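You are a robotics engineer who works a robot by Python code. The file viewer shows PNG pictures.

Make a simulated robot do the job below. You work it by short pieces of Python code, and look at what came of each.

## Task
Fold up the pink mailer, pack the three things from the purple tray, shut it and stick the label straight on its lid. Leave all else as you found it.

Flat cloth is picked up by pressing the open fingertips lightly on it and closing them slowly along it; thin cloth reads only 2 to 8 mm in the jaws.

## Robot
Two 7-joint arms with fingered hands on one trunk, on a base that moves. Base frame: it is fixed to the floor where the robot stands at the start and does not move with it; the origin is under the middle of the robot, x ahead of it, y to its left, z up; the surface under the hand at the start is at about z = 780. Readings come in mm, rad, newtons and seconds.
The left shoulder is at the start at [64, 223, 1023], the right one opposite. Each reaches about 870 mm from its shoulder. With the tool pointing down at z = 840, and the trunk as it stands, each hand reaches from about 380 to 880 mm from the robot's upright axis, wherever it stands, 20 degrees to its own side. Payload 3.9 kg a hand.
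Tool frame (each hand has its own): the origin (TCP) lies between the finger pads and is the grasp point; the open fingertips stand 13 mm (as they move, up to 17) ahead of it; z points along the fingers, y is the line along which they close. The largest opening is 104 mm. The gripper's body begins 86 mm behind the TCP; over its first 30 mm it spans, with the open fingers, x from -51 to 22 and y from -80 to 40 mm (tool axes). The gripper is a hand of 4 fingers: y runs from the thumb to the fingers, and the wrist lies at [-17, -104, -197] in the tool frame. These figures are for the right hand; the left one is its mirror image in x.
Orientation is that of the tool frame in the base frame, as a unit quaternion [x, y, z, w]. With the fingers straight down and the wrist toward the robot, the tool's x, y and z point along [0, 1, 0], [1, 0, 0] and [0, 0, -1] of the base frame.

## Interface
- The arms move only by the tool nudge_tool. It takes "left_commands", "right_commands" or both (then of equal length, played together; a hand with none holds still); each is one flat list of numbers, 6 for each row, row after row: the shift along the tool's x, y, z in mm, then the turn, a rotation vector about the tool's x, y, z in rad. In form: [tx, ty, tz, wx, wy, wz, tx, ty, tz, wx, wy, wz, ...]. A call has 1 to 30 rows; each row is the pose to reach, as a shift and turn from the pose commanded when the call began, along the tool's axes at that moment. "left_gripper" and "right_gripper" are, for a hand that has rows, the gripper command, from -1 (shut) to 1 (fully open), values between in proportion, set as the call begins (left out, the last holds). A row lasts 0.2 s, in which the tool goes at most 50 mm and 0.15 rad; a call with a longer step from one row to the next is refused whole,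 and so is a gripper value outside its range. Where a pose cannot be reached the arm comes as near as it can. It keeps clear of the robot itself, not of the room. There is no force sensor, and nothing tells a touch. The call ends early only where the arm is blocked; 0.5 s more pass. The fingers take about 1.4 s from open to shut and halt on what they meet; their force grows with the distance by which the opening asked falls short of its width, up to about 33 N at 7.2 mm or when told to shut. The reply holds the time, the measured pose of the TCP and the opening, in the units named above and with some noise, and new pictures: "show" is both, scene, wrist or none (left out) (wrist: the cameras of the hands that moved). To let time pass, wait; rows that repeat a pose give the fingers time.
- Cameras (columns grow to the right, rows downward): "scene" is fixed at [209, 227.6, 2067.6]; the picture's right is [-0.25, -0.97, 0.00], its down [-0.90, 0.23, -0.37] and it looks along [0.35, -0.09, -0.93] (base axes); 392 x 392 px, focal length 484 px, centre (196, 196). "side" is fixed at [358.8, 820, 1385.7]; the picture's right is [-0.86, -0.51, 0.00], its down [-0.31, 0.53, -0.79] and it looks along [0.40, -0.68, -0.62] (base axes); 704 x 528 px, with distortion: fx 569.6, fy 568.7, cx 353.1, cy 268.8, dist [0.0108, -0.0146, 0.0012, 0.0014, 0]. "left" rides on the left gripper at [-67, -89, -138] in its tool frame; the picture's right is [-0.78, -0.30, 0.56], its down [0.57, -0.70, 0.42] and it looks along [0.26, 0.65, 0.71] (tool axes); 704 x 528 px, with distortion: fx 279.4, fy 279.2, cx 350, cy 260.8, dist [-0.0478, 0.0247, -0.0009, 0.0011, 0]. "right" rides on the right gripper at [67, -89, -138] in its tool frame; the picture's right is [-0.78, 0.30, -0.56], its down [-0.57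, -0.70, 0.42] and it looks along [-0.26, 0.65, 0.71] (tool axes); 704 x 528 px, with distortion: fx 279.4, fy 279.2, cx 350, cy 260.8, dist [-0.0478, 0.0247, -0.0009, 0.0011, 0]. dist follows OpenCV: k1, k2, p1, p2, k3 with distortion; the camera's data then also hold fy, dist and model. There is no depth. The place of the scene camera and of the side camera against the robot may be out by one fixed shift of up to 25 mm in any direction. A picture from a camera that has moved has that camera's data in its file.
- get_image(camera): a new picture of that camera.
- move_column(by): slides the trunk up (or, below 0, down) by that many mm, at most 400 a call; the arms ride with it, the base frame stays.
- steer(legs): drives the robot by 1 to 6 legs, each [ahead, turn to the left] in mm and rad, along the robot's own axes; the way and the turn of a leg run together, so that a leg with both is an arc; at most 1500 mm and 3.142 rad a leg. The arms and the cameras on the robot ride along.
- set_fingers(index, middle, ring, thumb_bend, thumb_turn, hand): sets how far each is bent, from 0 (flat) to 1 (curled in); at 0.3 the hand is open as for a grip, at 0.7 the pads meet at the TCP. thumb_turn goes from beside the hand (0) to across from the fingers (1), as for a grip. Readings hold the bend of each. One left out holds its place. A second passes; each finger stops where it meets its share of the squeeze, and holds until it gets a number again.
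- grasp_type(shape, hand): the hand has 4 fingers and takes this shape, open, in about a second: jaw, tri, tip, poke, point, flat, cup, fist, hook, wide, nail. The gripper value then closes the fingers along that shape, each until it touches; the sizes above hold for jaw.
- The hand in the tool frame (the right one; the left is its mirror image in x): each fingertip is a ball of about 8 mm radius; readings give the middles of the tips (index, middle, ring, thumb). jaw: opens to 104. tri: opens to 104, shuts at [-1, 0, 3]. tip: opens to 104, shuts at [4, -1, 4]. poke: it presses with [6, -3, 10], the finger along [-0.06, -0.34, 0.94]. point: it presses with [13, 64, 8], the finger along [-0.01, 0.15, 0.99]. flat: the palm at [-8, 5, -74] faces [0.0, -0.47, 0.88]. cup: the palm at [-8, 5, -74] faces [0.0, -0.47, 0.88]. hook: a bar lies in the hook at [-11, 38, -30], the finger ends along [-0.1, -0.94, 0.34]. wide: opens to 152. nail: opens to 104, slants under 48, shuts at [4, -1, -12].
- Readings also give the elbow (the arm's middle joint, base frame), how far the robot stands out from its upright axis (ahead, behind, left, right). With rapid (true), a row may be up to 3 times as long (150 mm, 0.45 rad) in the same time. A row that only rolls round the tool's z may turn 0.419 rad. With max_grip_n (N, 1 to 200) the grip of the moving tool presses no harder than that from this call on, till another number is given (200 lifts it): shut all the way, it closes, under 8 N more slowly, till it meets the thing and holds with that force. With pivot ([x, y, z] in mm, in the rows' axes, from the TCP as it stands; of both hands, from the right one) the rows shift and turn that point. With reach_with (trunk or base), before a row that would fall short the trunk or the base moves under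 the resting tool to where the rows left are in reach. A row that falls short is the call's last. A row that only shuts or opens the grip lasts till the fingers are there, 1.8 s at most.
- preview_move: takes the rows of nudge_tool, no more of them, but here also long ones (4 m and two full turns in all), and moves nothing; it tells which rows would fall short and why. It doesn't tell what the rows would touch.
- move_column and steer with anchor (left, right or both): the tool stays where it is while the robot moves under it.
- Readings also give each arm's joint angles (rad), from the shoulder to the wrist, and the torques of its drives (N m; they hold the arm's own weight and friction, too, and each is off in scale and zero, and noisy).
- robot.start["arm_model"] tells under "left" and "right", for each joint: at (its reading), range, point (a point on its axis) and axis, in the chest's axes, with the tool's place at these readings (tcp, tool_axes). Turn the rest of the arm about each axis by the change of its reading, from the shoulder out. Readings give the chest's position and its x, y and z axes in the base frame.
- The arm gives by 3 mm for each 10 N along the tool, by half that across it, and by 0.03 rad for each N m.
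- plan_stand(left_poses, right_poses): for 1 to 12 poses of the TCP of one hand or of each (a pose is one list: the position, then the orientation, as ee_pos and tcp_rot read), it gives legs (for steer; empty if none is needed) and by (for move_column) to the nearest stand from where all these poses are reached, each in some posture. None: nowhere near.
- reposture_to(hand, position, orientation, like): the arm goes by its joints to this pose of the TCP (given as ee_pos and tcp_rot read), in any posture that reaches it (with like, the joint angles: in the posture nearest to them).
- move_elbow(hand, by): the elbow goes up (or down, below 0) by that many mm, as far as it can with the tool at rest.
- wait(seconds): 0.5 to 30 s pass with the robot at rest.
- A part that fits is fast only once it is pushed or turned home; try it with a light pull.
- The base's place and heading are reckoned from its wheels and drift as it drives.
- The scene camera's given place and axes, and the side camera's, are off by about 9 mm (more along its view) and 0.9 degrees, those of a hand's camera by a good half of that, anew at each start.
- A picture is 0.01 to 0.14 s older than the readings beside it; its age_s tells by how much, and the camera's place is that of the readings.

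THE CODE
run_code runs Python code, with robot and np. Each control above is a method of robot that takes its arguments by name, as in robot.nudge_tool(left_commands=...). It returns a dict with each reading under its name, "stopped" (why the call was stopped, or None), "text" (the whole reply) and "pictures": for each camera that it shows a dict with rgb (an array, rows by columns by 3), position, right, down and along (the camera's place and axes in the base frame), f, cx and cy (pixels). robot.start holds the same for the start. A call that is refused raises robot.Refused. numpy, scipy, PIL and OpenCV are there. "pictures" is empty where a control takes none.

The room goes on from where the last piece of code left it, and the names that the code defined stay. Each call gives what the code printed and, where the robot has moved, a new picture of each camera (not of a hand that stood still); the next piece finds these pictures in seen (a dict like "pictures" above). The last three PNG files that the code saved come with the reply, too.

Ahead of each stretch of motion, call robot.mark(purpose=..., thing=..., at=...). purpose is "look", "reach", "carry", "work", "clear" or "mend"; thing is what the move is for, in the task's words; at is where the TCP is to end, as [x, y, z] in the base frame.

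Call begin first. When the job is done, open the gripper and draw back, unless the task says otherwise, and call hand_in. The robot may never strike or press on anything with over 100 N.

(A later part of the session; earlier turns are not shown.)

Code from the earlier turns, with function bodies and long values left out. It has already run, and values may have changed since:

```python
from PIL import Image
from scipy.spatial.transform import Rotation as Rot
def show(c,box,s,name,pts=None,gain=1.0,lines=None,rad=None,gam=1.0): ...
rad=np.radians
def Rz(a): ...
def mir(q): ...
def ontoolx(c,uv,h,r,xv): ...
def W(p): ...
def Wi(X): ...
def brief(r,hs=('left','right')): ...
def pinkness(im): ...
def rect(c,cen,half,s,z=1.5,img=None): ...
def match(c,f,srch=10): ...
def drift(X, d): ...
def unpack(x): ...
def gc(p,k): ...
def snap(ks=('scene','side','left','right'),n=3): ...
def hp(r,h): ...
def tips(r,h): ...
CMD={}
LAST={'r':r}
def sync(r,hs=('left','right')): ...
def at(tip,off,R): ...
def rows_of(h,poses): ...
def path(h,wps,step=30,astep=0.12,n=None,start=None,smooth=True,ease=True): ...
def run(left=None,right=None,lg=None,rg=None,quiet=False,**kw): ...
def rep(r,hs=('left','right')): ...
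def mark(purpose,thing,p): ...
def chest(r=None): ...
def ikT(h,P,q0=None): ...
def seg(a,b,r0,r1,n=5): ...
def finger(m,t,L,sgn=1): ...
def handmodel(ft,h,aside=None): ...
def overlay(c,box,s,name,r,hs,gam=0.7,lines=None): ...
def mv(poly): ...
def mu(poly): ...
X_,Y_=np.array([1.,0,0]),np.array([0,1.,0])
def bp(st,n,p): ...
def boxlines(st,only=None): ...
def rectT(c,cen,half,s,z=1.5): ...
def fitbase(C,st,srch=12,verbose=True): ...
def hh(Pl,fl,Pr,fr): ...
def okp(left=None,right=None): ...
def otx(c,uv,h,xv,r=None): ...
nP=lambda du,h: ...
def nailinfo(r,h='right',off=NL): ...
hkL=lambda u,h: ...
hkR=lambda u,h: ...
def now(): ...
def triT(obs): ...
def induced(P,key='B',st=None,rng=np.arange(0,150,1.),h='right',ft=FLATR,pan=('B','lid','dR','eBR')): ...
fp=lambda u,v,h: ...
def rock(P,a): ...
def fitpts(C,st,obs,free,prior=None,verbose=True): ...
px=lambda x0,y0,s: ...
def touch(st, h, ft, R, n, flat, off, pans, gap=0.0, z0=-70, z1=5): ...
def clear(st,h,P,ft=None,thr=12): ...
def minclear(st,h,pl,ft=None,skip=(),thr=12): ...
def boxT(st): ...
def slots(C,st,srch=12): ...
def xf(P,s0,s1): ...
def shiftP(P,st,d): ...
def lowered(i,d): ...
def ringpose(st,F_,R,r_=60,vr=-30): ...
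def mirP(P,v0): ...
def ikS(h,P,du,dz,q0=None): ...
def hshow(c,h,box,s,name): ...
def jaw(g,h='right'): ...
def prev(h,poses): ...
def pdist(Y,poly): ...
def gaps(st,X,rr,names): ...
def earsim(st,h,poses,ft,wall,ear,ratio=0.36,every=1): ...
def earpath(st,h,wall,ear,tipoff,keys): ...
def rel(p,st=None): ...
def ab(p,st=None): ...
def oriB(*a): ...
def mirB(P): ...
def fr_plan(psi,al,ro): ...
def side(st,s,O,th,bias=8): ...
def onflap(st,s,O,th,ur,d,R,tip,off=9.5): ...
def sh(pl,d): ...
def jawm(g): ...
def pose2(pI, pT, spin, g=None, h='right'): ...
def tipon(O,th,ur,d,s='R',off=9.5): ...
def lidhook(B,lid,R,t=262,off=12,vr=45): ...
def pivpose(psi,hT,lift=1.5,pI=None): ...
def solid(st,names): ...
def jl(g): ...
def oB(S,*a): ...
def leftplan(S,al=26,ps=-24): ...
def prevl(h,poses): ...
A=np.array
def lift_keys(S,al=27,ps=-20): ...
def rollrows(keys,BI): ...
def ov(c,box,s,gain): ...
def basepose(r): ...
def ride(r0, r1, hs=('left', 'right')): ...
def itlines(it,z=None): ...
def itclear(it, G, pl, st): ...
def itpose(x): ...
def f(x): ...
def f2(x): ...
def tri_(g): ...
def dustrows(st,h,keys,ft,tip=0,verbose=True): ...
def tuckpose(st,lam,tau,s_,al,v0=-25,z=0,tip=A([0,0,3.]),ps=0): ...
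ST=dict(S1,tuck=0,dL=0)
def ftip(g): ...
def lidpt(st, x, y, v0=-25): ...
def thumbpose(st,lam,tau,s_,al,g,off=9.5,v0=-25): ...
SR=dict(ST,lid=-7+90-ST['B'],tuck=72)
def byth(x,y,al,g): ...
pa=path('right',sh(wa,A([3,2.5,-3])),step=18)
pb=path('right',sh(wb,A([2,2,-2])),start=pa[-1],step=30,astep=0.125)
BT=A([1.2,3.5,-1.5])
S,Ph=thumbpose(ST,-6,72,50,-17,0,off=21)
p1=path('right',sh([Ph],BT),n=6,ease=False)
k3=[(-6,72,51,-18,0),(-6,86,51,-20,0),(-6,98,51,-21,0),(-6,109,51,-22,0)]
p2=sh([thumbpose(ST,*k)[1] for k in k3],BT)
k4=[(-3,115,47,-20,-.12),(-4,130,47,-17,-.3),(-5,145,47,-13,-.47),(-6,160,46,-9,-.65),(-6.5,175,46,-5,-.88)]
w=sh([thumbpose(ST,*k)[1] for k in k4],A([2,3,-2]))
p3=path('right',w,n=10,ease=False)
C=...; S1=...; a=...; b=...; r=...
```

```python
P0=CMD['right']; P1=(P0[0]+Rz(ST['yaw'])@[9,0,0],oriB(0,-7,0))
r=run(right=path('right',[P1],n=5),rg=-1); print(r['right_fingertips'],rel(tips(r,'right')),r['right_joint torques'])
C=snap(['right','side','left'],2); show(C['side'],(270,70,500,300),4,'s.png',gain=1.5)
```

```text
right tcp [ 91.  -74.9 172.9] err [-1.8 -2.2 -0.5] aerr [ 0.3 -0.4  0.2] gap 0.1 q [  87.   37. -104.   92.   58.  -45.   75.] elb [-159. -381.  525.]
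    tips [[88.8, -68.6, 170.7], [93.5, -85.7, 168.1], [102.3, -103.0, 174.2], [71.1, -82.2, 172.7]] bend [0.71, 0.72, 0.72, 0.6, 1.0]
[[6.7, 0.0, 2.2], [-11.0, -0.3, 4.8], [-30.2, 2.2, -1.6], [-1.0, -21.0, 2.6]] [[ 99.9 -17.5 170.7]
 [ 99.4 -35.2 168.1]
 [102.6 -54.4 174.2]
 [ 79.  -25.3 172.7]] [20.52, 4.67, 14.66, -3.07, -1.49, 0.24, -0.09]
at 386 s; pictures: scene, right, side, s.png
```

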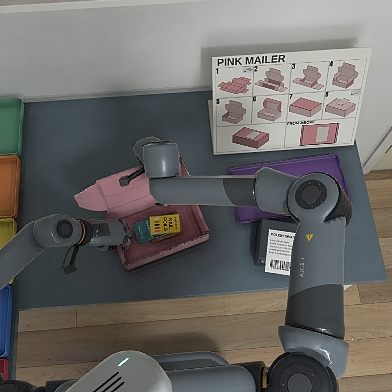

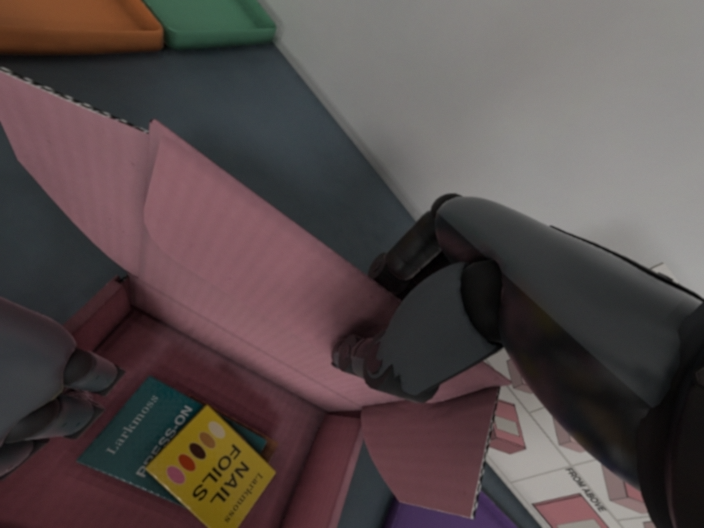

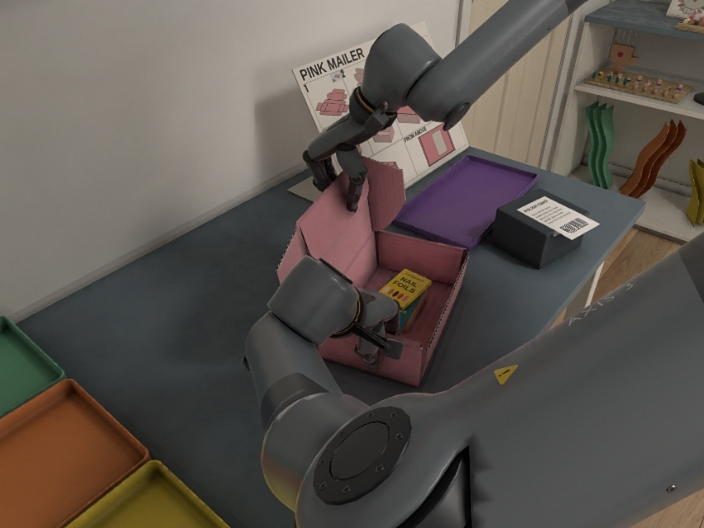

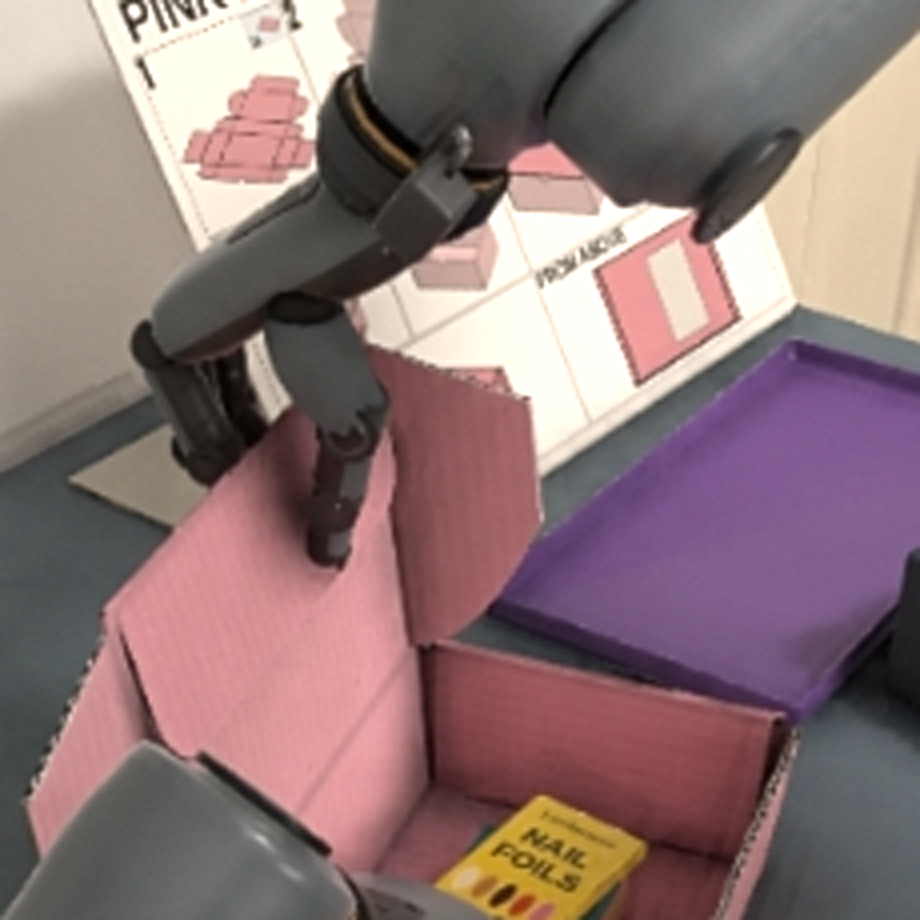

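```python
ST=dict(ST,lid=-2.5,tuck=170,dR=86)
P1=(CMD['right'][0]+[0,0,-4],CMD['right'][1])
Pl=(CMD['left'][0]+[0,0,4],CMD['left'][1])
mark('clear','pink mailer: left wall',Pl[0])
r=run(left=path('left',[Pl],n=3),right=path('right',[P1],n=3),lg=-0.35); print(rel(tips(r,'left')),r['right_joint torques'])
C=snap(n=3)
show(C['left'],(280,180,470,370),4.5,'l.png',gain=1.8); show(C['right'],(0,200,330,528),3,'r.png',gain=1.9,lines=boxlines(ST,['iL','oL']))
```

```text
left tcp [-63.5  26.   32.1] err [-0.9  1.6  0.9] aerr [ 0.1  0.3 -0. ] gap 34.9 q [ 31.  54. -61.  83. -76.  40. 109.] elb [-320.  336.  351.]
    tips [[-66.6, -0.8, 30.1], [-47.8, 4.3, 29.9], [-26.9, 8.4, 33.4], [-69.2, 51.1, 27.6]] bend [0.57, 0.57, 0.57, 0.57, 1.0]
right tcp [ 91.6 -73.8 173. ] err [-1.2 -1.   3.6] aerr [ 0.3 -0.4  0.2] gap 0.0 q [  87.   37. -103.   92.   58.  -45.   75.] elb [-162. -381.  522.]
    tips [[88.1, -67.4, 170.2], [93.7, -84.5, 169.1], [101.3, -101.4, 173.2], [72.9, -80.4, 173.1]] bend [0.71, 0.72, 0.72, 0.6, 1.0]
[[-28.4  93.3  30.1]
 [ -8.9  92.6  29.9]
 [ 12.3  90.3  33.4]
 [-15.4 143.7  27.6]] [17.54, 3.63, 11.42, -2.38, -0.86, 0.14, -0.16]
at 388 s; pictures: scene, left, side, l.png, r.png
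```

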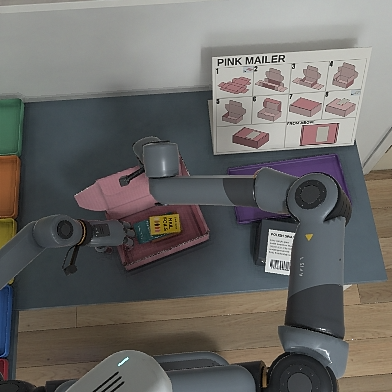

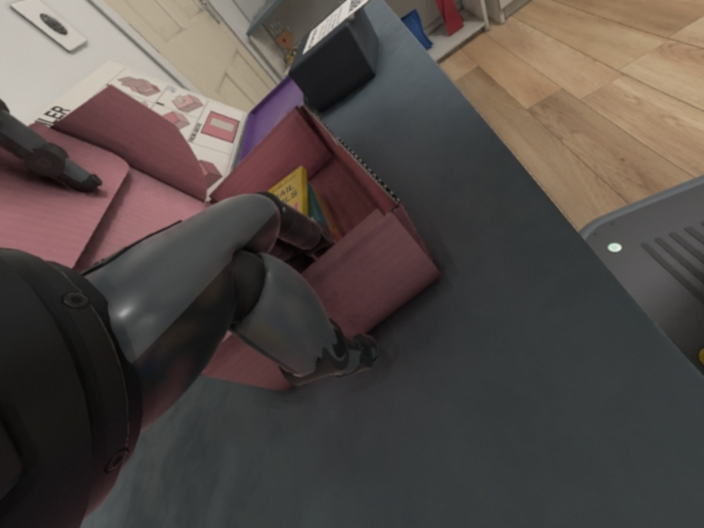

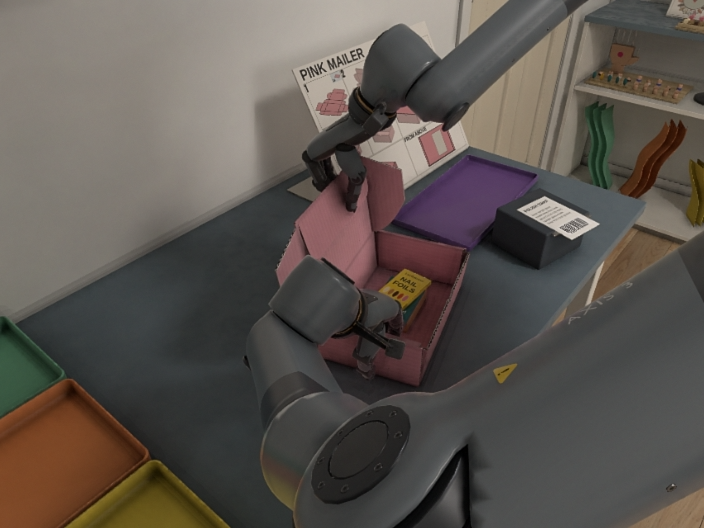

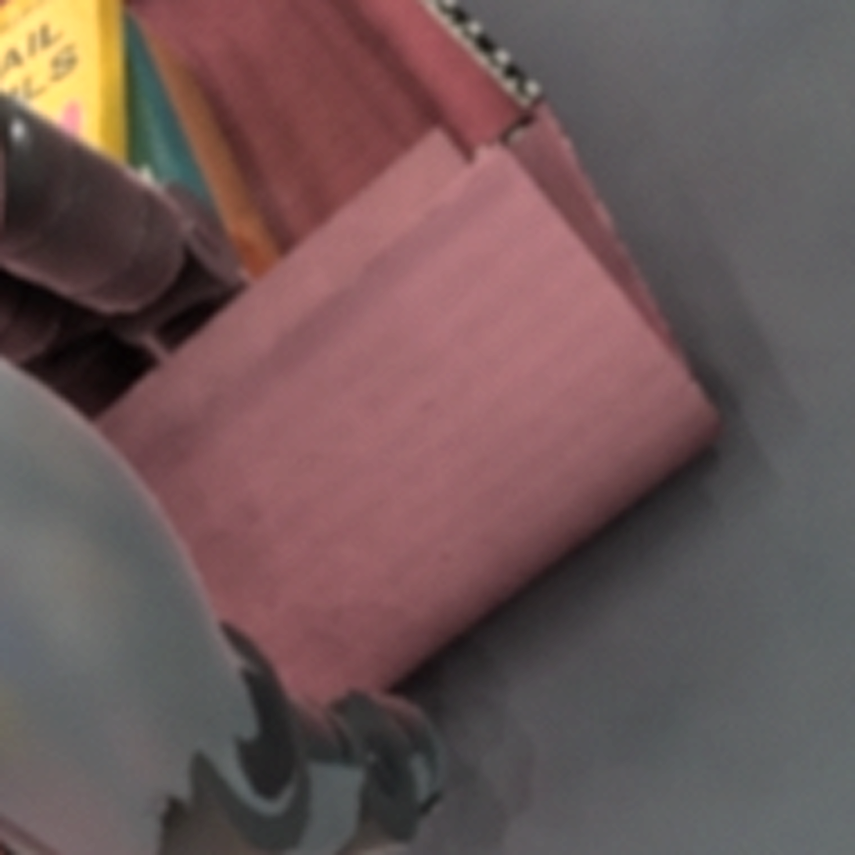

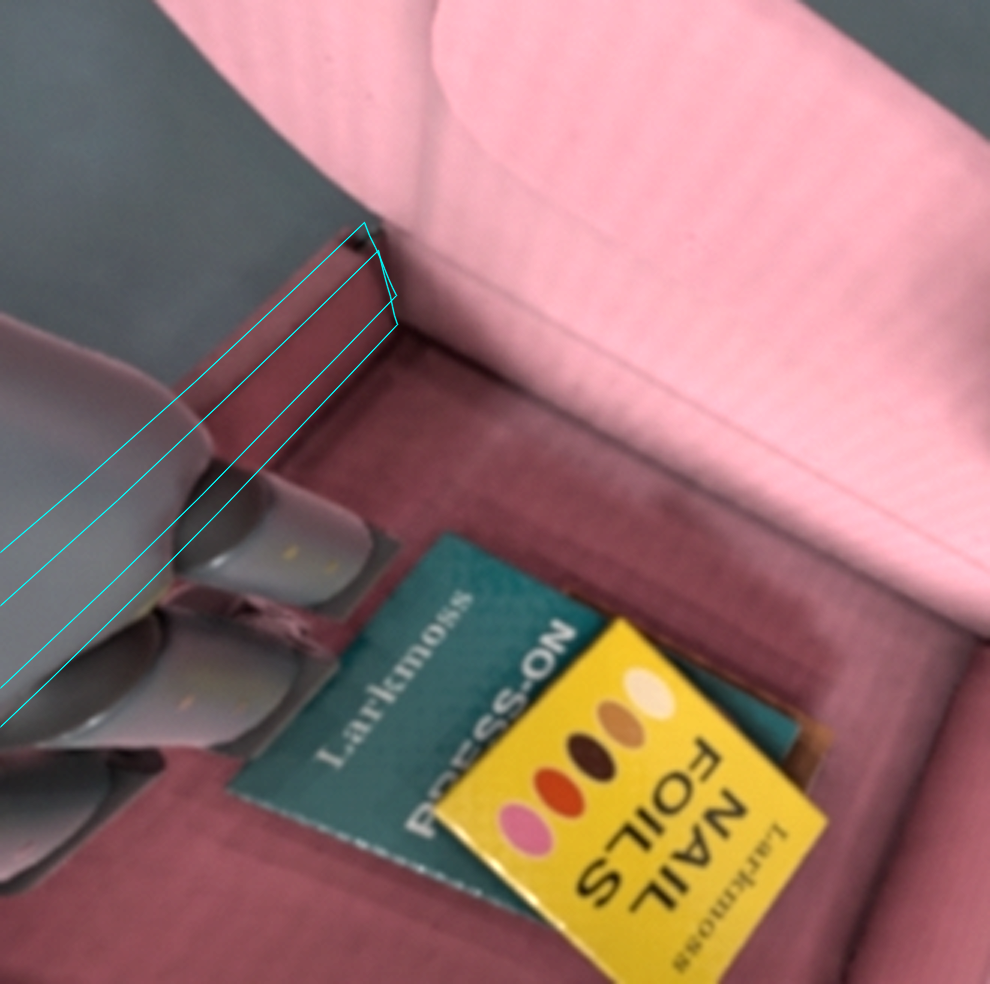

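```python
FL3=jl(0.3); fr=A(r['right_fingertips'])
dkL=[(-7.5,0,70,86,24,(-8,8,-10)),(-7.5,0,70,59,15,(-8,8,-10)),(-7.5,20,70,57,9.5,(-7,8,-11)),(-7.5,45,70,55,9.5,(-6,9,-12)),(-7.5,70,70,52,9.5,(-4,10,-14)),(-7.5,94,70,50,9.5,(-2,10,-14))]
wL=dustrows(ST,'left',dkL,FL3); print([hh(P,FL3,CMD['right'],fr) for P in wL])
P0=CMD['left']
l1=(P0[0]+[0,0,35],P0[1]); l2=(P0[0]+Rz(ST['yaw'])@[-4,4,72],oriB(-86,4,0)); l3=(ab((-18,175,128)),oriB(-55,6,-4)); l4=(ab((20,208,138)),oriB(-22,8,-9))
pa=path('left',[l1,l2],step=26); pb=path('left',[l3,l4,wL[0]],start=l2,step=32,astep=0.13)
print(len(pa),len(pb),minclear(ST,'left',pa,jl(-.35),thr=15),minclear(ST,'left',pb,FL3,thr=20),min(hh(P,FL3,CMD['right'],fr) for P in pa+pb))
if okp(left=pa+pb+wL[1:]):
    mark('reach','pink mailer: left dust flap',wL[0][0])
    run(left=pa,quiet=True); r=run(left=pb,lg=0.3); print(r['left_fingertips'],rel(tips(r,'left')))
    C=snap(n=2)
    a=show(C['left'],(0,0,704,528),1,None,lines=boxlines(ST),gain=1.3); b=show(C['right'],(0,0,704,528),1,None,lines=boxlines(ST),gain=1.3)
    Image.fromarray(np.hstack([a,b])).save('w.png'); show(C['right'],(0,230,260,500),3.8,'r.png',gain=2.0)
```

```text
0 tip [113.5 193.  139. ] th [ 31.9 213.  128.1] {}
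0 tip [104.6 166.  140.1] th [ 23.  186.  129.3] {'dL': (-6.7, 'i4')}
20 tip [ 79.2 163.8 143.5] th [ -2.7 182.2 132.5] {'dL': (-6.0, 'i4')}
45 tip [ 57.8 152.6 146.3] th [-24.3 169.1 133.7] {'dL': (-2.3, 'i4')}
70 tip [ 44.5 133.7 148.1] th [-38.  146.5 133.8] {'dL': (-0.0, 'i11')}
94 tip [ 39.6 113.  148.7] th [-43.3 122.9 134.5] {'dL': (0.0, 'i11')}
[(122, 'cam', 'cam'), (104, 'cam', 'cam'), (115, 'cam', 'cam'), (123, 'cam', 'cam'), (114, 'palm', 'cam'), (98, 'palm', 'cam')]
4 13 {'eFL': (13.5, 'i11', 0), 'oL': (14.1, 't10', 0), 'iL': (9.6, 'i11', 0), 'tL': (12.5, 'm11', 2)} {'dL': (11.4, 'i11', 11)} (104, 'r5', 't9')
left tcp [ -3.6 142.5 138.6] err [0.  3.1 3.2] aerr [-0.2  0.4  0. ] gap 66.4 q [ 33.  78. -73. 121.   4. -46. 105.] elb [-363.  398.  450.]
    tips [[38.6, 138.7, 141.4], [36.7, 160.3, 138.8], [32.4, 182.4, 138.4], [-45.1, 133.8, 129.8]] bend [0.44, 0.44, 0.44, 0.45, 0.99]
[[-10.9, 40.8, 4.5], [10.8, 42.5, 3.5], [33.0, 42.4, -0.1], [-0.3, -43.2, 3.3]] [[113.5 195.3 141.4]
 [118.1 216.5 138.8]
 [120.6 238.8 138.4]
 [ 32.1 215.4 129.8]]
at 395 s; pictures: scene, left, side, w.png, r.png
```

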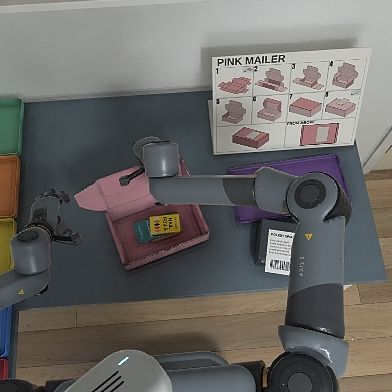

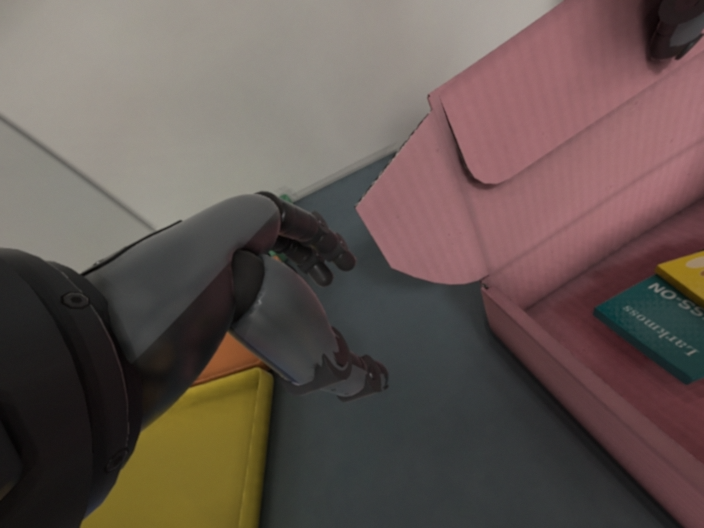

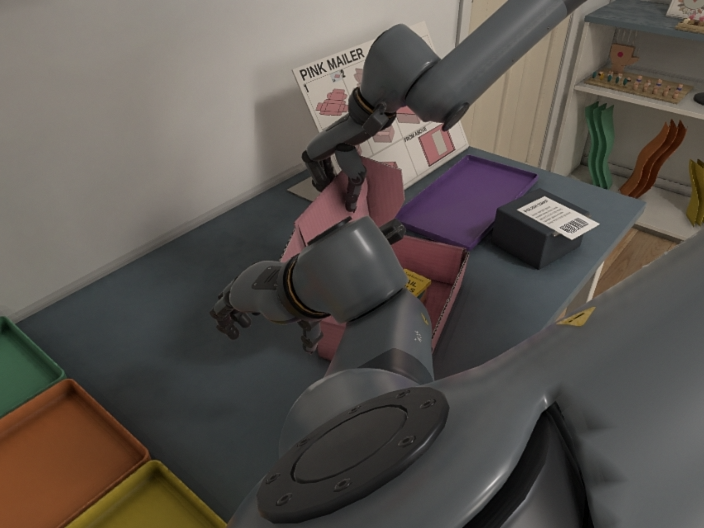

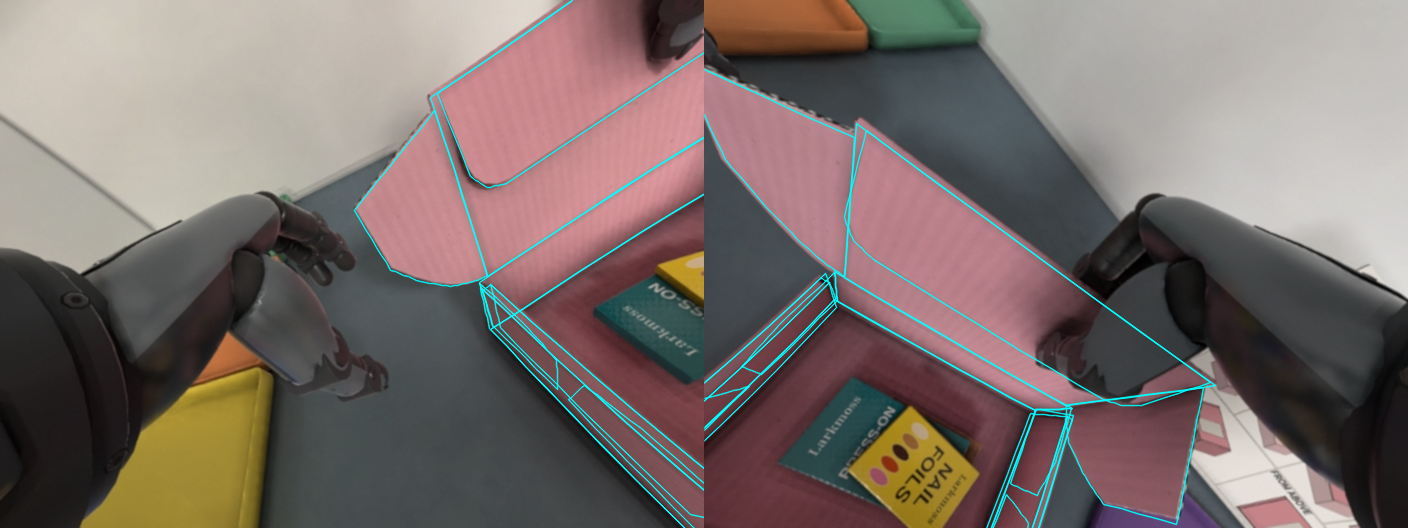

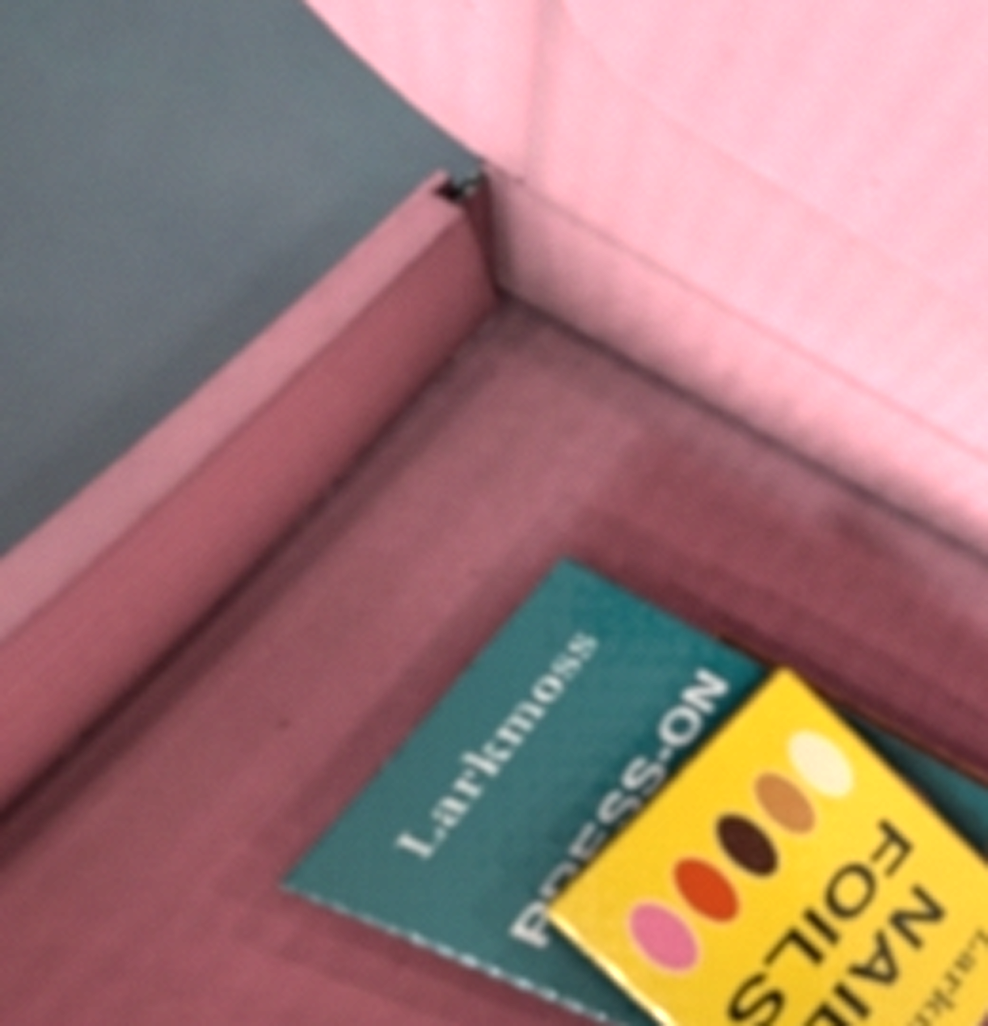

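```python
dkL=[(-7.5,0,70,59,15,(-8,-1,-10)),(-7.5,20,70,57,9.5,(-7,-1,-11)),(-7.5,45,70,55,9.5,(-6,3,-12)),(-7.5,70,70,52,9.5,(-4,6,-14)),(-7.5,93,70,50,9.5,(-2,8,-14))]
wL=dustrows(ST,'left',dkL,FL3)
BL=A([0,-2.5,-2.5])
pl_=path('left',sh(wL,BL),step=15,astep=0.1); print(len(pl_),min(hh(P,FL3,CMD['right'],fr) for P in pl_))
if okp(left=pl_):
    mark('work','pink mailer: left dust flap in',pl_[-1][0])
    r=run(left=pl_); print(rel(tips(r,'left'))); rep(r,('right',))
    C=snap(n=2); S1=dict(ST,dL=93)
    a=show(C['left'],(0,0,704,528),1,None,lines=boxlines(S1),gain=1.3); b=show(C['right'],(0,0,704,528),1,None,lines=boxlines(S1),gain=1.3)
    Image.fromarray(np.hstack([a,b])).save('w.png'); show(C['right'],(0,100,260,370),3.8,'r.png',gain=1.6)
```

```text
0 tip [104.6 166.  140.1] th [ 22.9 188.4 142.3] {'dL': (0.4, 'i4')}
20 tip [ 79.2 163.8 143.5] th [ -2.8 184.8 145.4] {'dL': (-2.4, 'i4')}
45 tip [ 57.8 152.6 146.3] th [-24.8 171.  142.3] {'dL': (-0.7, 'i4')}
70 tip [ 44.5 133.7 148.1] th [-38.6 148.  139.5] {'dL': (-0.0, 'i11')}
93 tip [ 39.7 113.9 148.7] th [-43.5 124.5 137.3] {'dL': (0.0, 'i11')}
11 (86, 'cam', 'cam')
left tcp [-50.5  40.7 145.1] err [0.1 6.  3.2] aerr [-0.3  0.2  0.4] gap 68.0 q [ 33.  65. -76. 129.  -3. -69. 114.] elb [-338.  372.  392.]
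    tips [[-7.6, 41.8, 148.8], [-12.5, 62.8, 144.6], [-19.1, 84.2, 142.6], [-90.6, 26.8, 136.4]] bend [0.44, 0.44, 0.44, 0.45, 0.99]
[[ 40.7 116.5 148.8]
 [ 42.2 138.  144.6]
 [ 42.2 160.4 142.6]
 [-43.1 126.8 136.4]]
right tcp [ 91.8 -73.2 172.7] err [-1.  -0.4  3.3] aerr [ 0.4 -0.3  0.6] gap 0.0 q [  87.   37. -104.   92.   59.  -45.   74.] elb [-163. -384.  523.]
    tips [[88.3, -66.7, 169.9], [94.0, -83.8, 169.9], [101.7, -101.3, 173.6], [72.1, -80.7, 173.5]] bend [0.71, 0.72, 0.72, 0.6, 1.0]
at 397 s; pictures: scene, left, side, w.png, r.png
```

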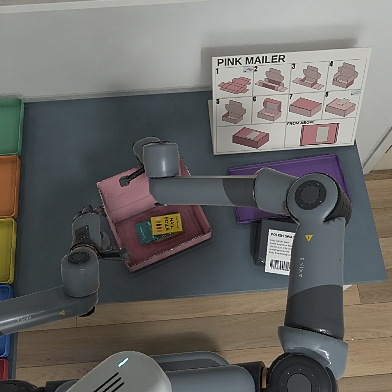

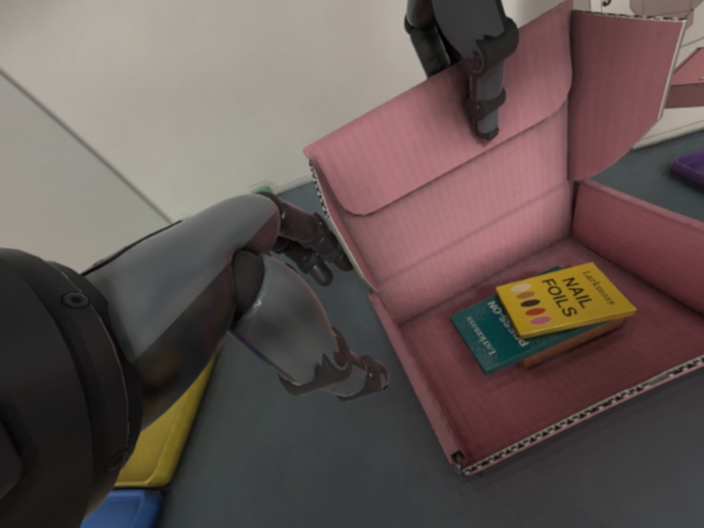

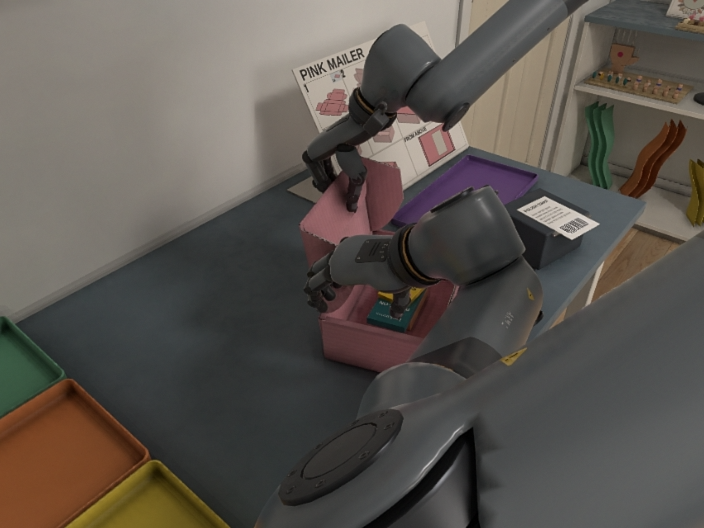

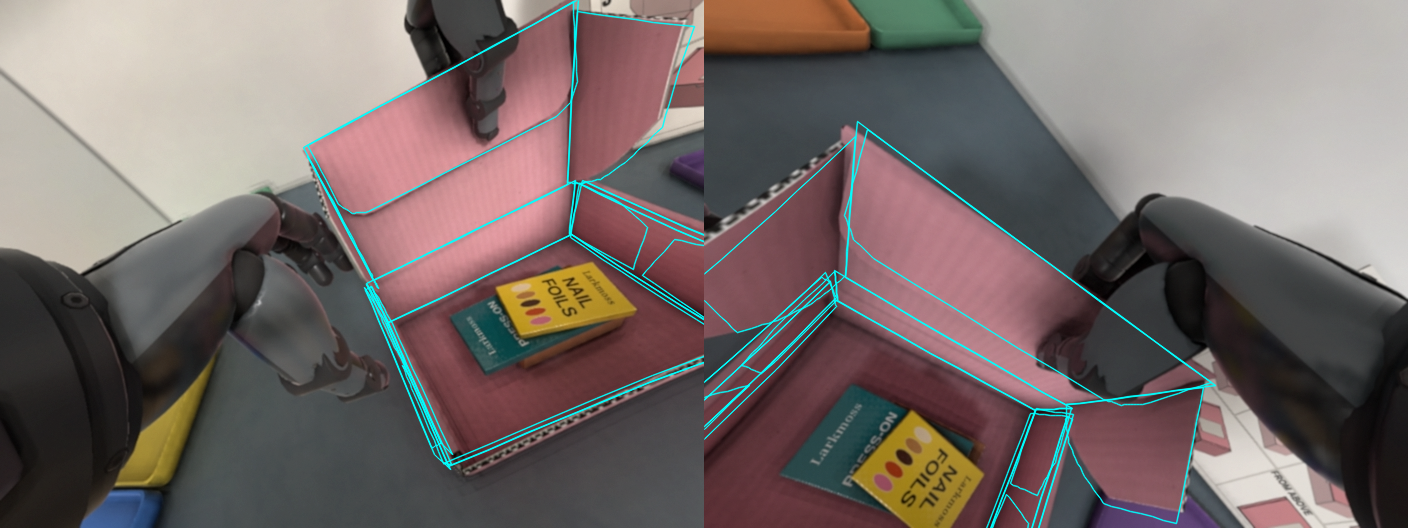

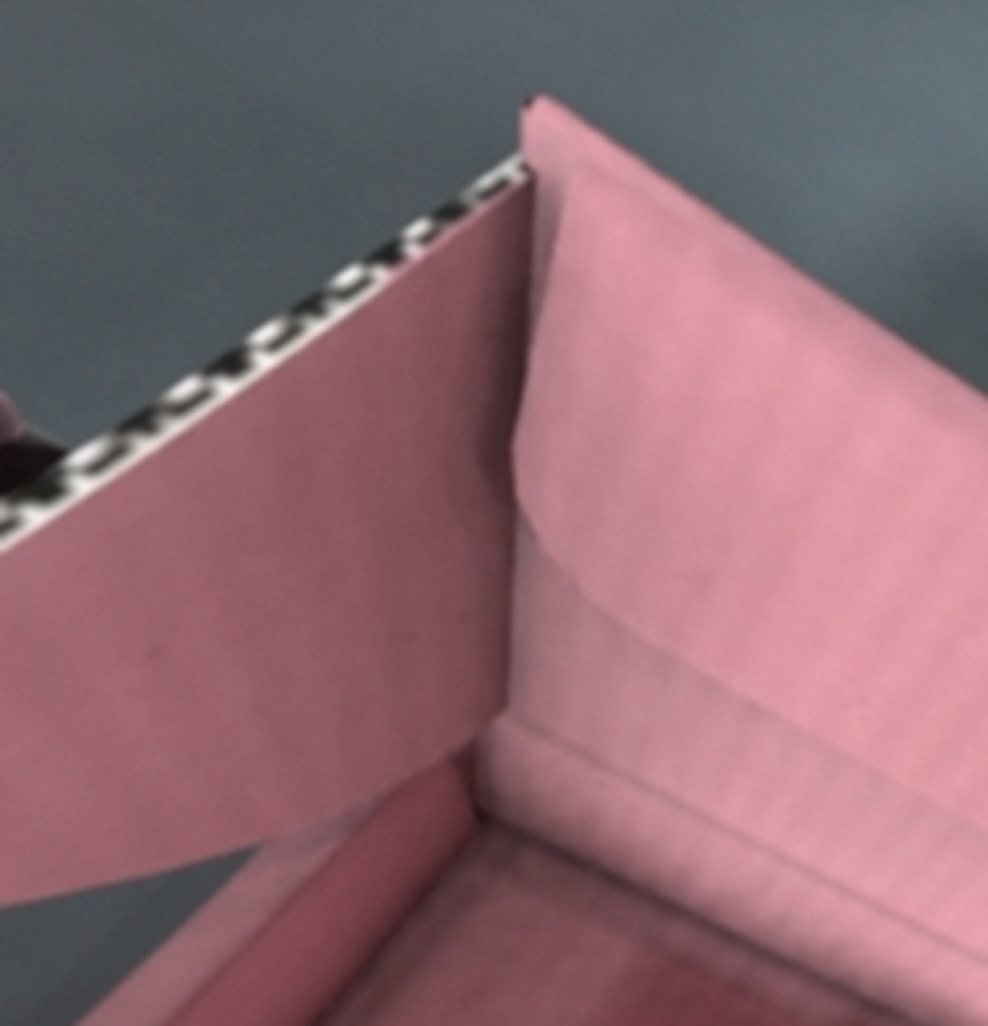

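```python
C=snap(n=4)
show(C['left'],(280,0,704,500),2.2,'l.png',gain=1.4)
obs=[('left','oL',(-76,192),A([450,459.])),('left','F',(-147,115),A([466,472.])),('left','iR',(72,-199),A([581,181.])),('left','base',(74,-109.5),A([573,236.])),('left','lid',(292,107),A([304,150.])),('left','dR',(263,-171.5),A([685,19.])),('left','dR',(210,-171.5),A([660,117.])),('left','dR',(285,-107),A([573,11.])),
('right','lid',(292,107),A([143,127.])),('right','dR',(263,-171.5),A([477,517.])),('right','dR',(210,-171.5),A([403,499.])),('right','iL',(72,199),A([121,298.])),('side','oL',(76,118),A([325,357.])),('side','lid',(292,107),A([301,223.])),('side','dR',(263,-171.5),A([398,164.]))]
obs=[o for o in obs if not (o[0]=='right' and o[1]=='iL')]
S1=fitpts(C,dict(ST,dL=86),obs,['u','v','yaw','lid','dR','F','B'],prior={'F':3,'B':2})
print(rel(tips(r,'left'),S1),rel(tips(r,'right'),S1))
for ph in (82,85,88): print(ph,clear(dict(S1,dL=ph),'left',hp(r,'left')))
```

```text
{'u': -11.2, 'v': -86.4, 'yaw': 19.8, 'lid': -6.0, 'dR': 88.3, 'F': 82.8, 'B': 86.9} res [ 2.6  2.5  3.8 10.1  0.8  4.5  6.3  1.5  2.9  2.6  0.8  3.9  2.3  5.4]
[[ 46.9 119.4 148.8]
 [ 49.4 140.8 144.6]
 [ 50.4 163.2 142.6]
 [-36.3 133.4 136.4]] [[100.2 -15.2 169.9]
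 [ 99.8 -33.2 169.9]
 [101.1 -52.3 173.6]
 [ 80.3 -22.9 173.5]]
82 {'dL': (-3.1, 'i11', 'out')}
85 {'dL': (-0.9, 'i11', 'out')}
88 {'dL': (1.4, 'i11', 'out')}
at 397 s; pictures: l.png
```

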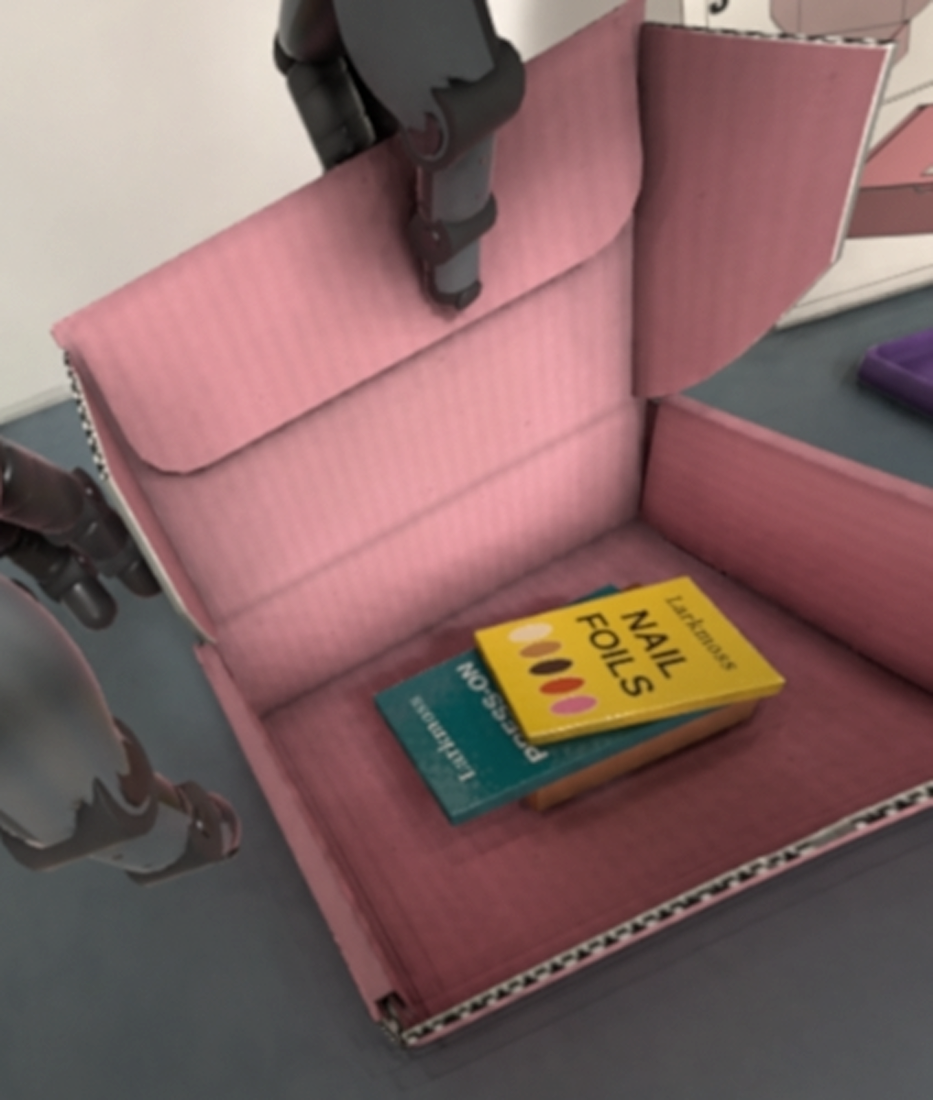

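```python
ST=dict(S1,dL=86)
Rl0,tl0=boxT(ST)['lid']; PR0=CMD['right']; loc=(Rl0.T@(PR0[0]-tl0),Rl0.T@PR0[1])
def Sl(lam,B=None,**kw):
    B=B if B is not None else float(np.interp(lam,[-9,15],[ST['B'],89.5])); return dict(ST,B=B,lid=lam+90-B,**kw)
def ronlid(lam,fix=0):
    R_,t_=boxT(Sl(lam))['lid']; return (t_+R_@loc[0],R_@Rot.from_rotvec(X_*rad(fix)).as_matrix()@loc[1])
print(np.degrees(Rot.from_matrix(oriB(0,-9,0).T@PR0[1]).as_rotvec()),np.degrees(Rot.from_matrix(oriB(0,-9,0).T@ronlid(-9.1,1.5)[1]).as_rotvec()))
lams=[-9,-8,-5,0,5,11,17,23,28,32]
pr_=[ronlid(l,min(1.5,0.25*i)) for i,l in enumerate(lams)]; pl_=[]
for i,l in enumerate(lams):
    S=Sl(l,dL=(90 if i==0 else 93)); s=i/(len(lams)-1)
    P=at(bp(S,'dL',(147+74+4*s,107+44,-9.5)),FL3[0],oriB(-4.5-8*s,8,-14-8*s)); pl_.append(P)
    print(l,rel(pr_[i][0]),rel(P[0]+P[1]@FL3[0]),{k:v[:2] for k,v in clear(S,'left',P,FL3,14).items()},hh(P,FL3,pr_[i],fr))
pl_=sh(pl_,A([0,-5,-3])); print(rel(CMD['left'][0]),rel(pl_[0][0]),okp(left=pl_,right=pr_))
```

```text
[-2.   0.4  2.5] [-1.9  0.4  1. ]
-9 [102.4 -22.5 169.4] [ 46.  116.5 152.9] {'dL': (-0.0, 'i11')} (95, 'palm', 'cam')
-8 [100.6 -22.5 169.8] [ 44.1 114.2 152.8] {'dL': (0.0, 'i11')} (94, 'palm', 'cam')
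-5 [ 95.1 -22.5 170.9] [ 39.6 114.2 151.4] {'dL': (-0.0, 'i11')} (94, 'palm', 'cam')
0 [ 85.8 -22.5 172.1] [ 32.2 114.2 148.3] {'dL': (0.0, 'i11')} (89, 'cam', 'cam')
5 [ 76.5 -22.5 172.6] [ 25.1 114.2 144.6] {'dL': (-0.0, 'i11')} (78, 'cam', 'cam')
11 [ 65.2 -22.5 172.1] [ 17.  114.2 139.3] {'dL': (0.0, 'i11')} (66, 'cam', 'cam')
17 [ 54.4 -22.5 170.5] [  9.7 114.2 133.3] {'dL': (0.0, 'i11')} (58, 'cam', 'cam')
23 [ 44.3 -22.5 167.8] [  3.6 114.2 126.6] {'dL': (0.0, 'i11')} (54, 'cam', 'cam')
28 [ 36.1 -22.5 164.8] [ -1.  114.2 120.6] {'dL': (0.0, 'i11')} (54, 'cam', 'cam')
32 [ 29.8 -22.5 161.9] [ -4.4 114.2 115.6] {'dL': (0.0, 'i11')} (58, 'cam', 'cam')
[  4.  127.2 141.9] [  3.4 124.5 145.6] True
at 397 s; pictures: scene, side
```

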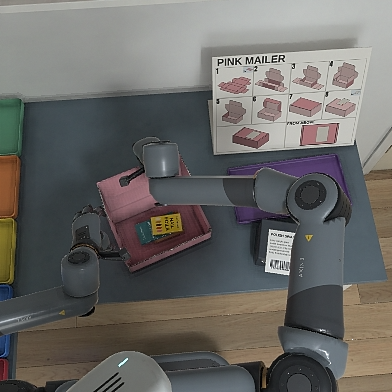

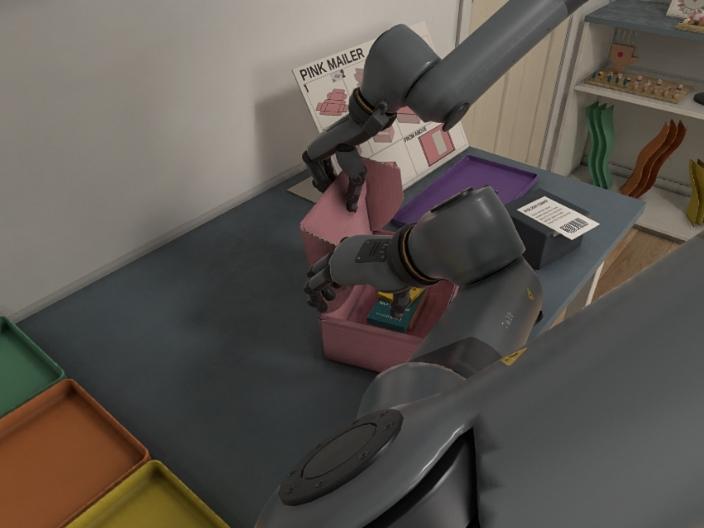

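```python
mark('work','pink mailer: lid forward, dust flaps inside',pr_[6][0])
r=run(left=pl_[:7],right=pr_[:7]); print(rel(tips(r,'left'))[0],r['right_joint torques'])
C=snap(n=3); S1=Sl(17,dL=91,dR=88)
a=show(C['left'],(0,0,704,528),1,None,lines=boxlines(S1),gain=1.3); b=show(C['right'],(0,0,704,528),1,None,lines=boxlines(S1),gain=1.3)
Image.fromarray(np.hstack([a,b])).save('w.png'); show(C['left'],(280,0,704,500),2.2,'l.png',gain=1.5); show(C['right'],(0,150,500,528),2.2,'r.png',gain=1.8)
```

```text
left tcp [-85.8  24.1 128.4] err [-2.2  3.1  3.2] aerr [-0.   0.2  0.3] gap 66.7 q [ 28.  68. -79. 130. -12. -60. 119.] elb [-360.  378.  389.]
    tips [[-43.6, 21.6, 134.3], [-45.8, 42.5, 127.0], [-50.4, 64.2, 123.0], [-126.8, 13.2, 119.9]] bend [0.44, 0.44, 0.44, 0.45, 0.99]
right tcp [ 46.6 -91.5 175. ] err [-0.9 -2.5  4.5] aerr [0.  0.1 0.3] gap 0.0 q [  71.   51. -102.  109.   -1.  -50.  107.] elb [-200. -463.  468.]
    tips [[44.2, -84.7, 171.9], [50.3, -101.7, 171.8], [56.7, -119.6, 175.8], [30.0, -97.9, 166.1]] bend [0.71, 0.72, 0.72, 0.6, 1.0]
[  6.1 112.6 134.3] [12.47, 2.46, 7.89, -0.16, -0.15, -0.08, -0.17]
at 399 s; pictures: scene, right, left, side, w.png, l.png, r.png
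```

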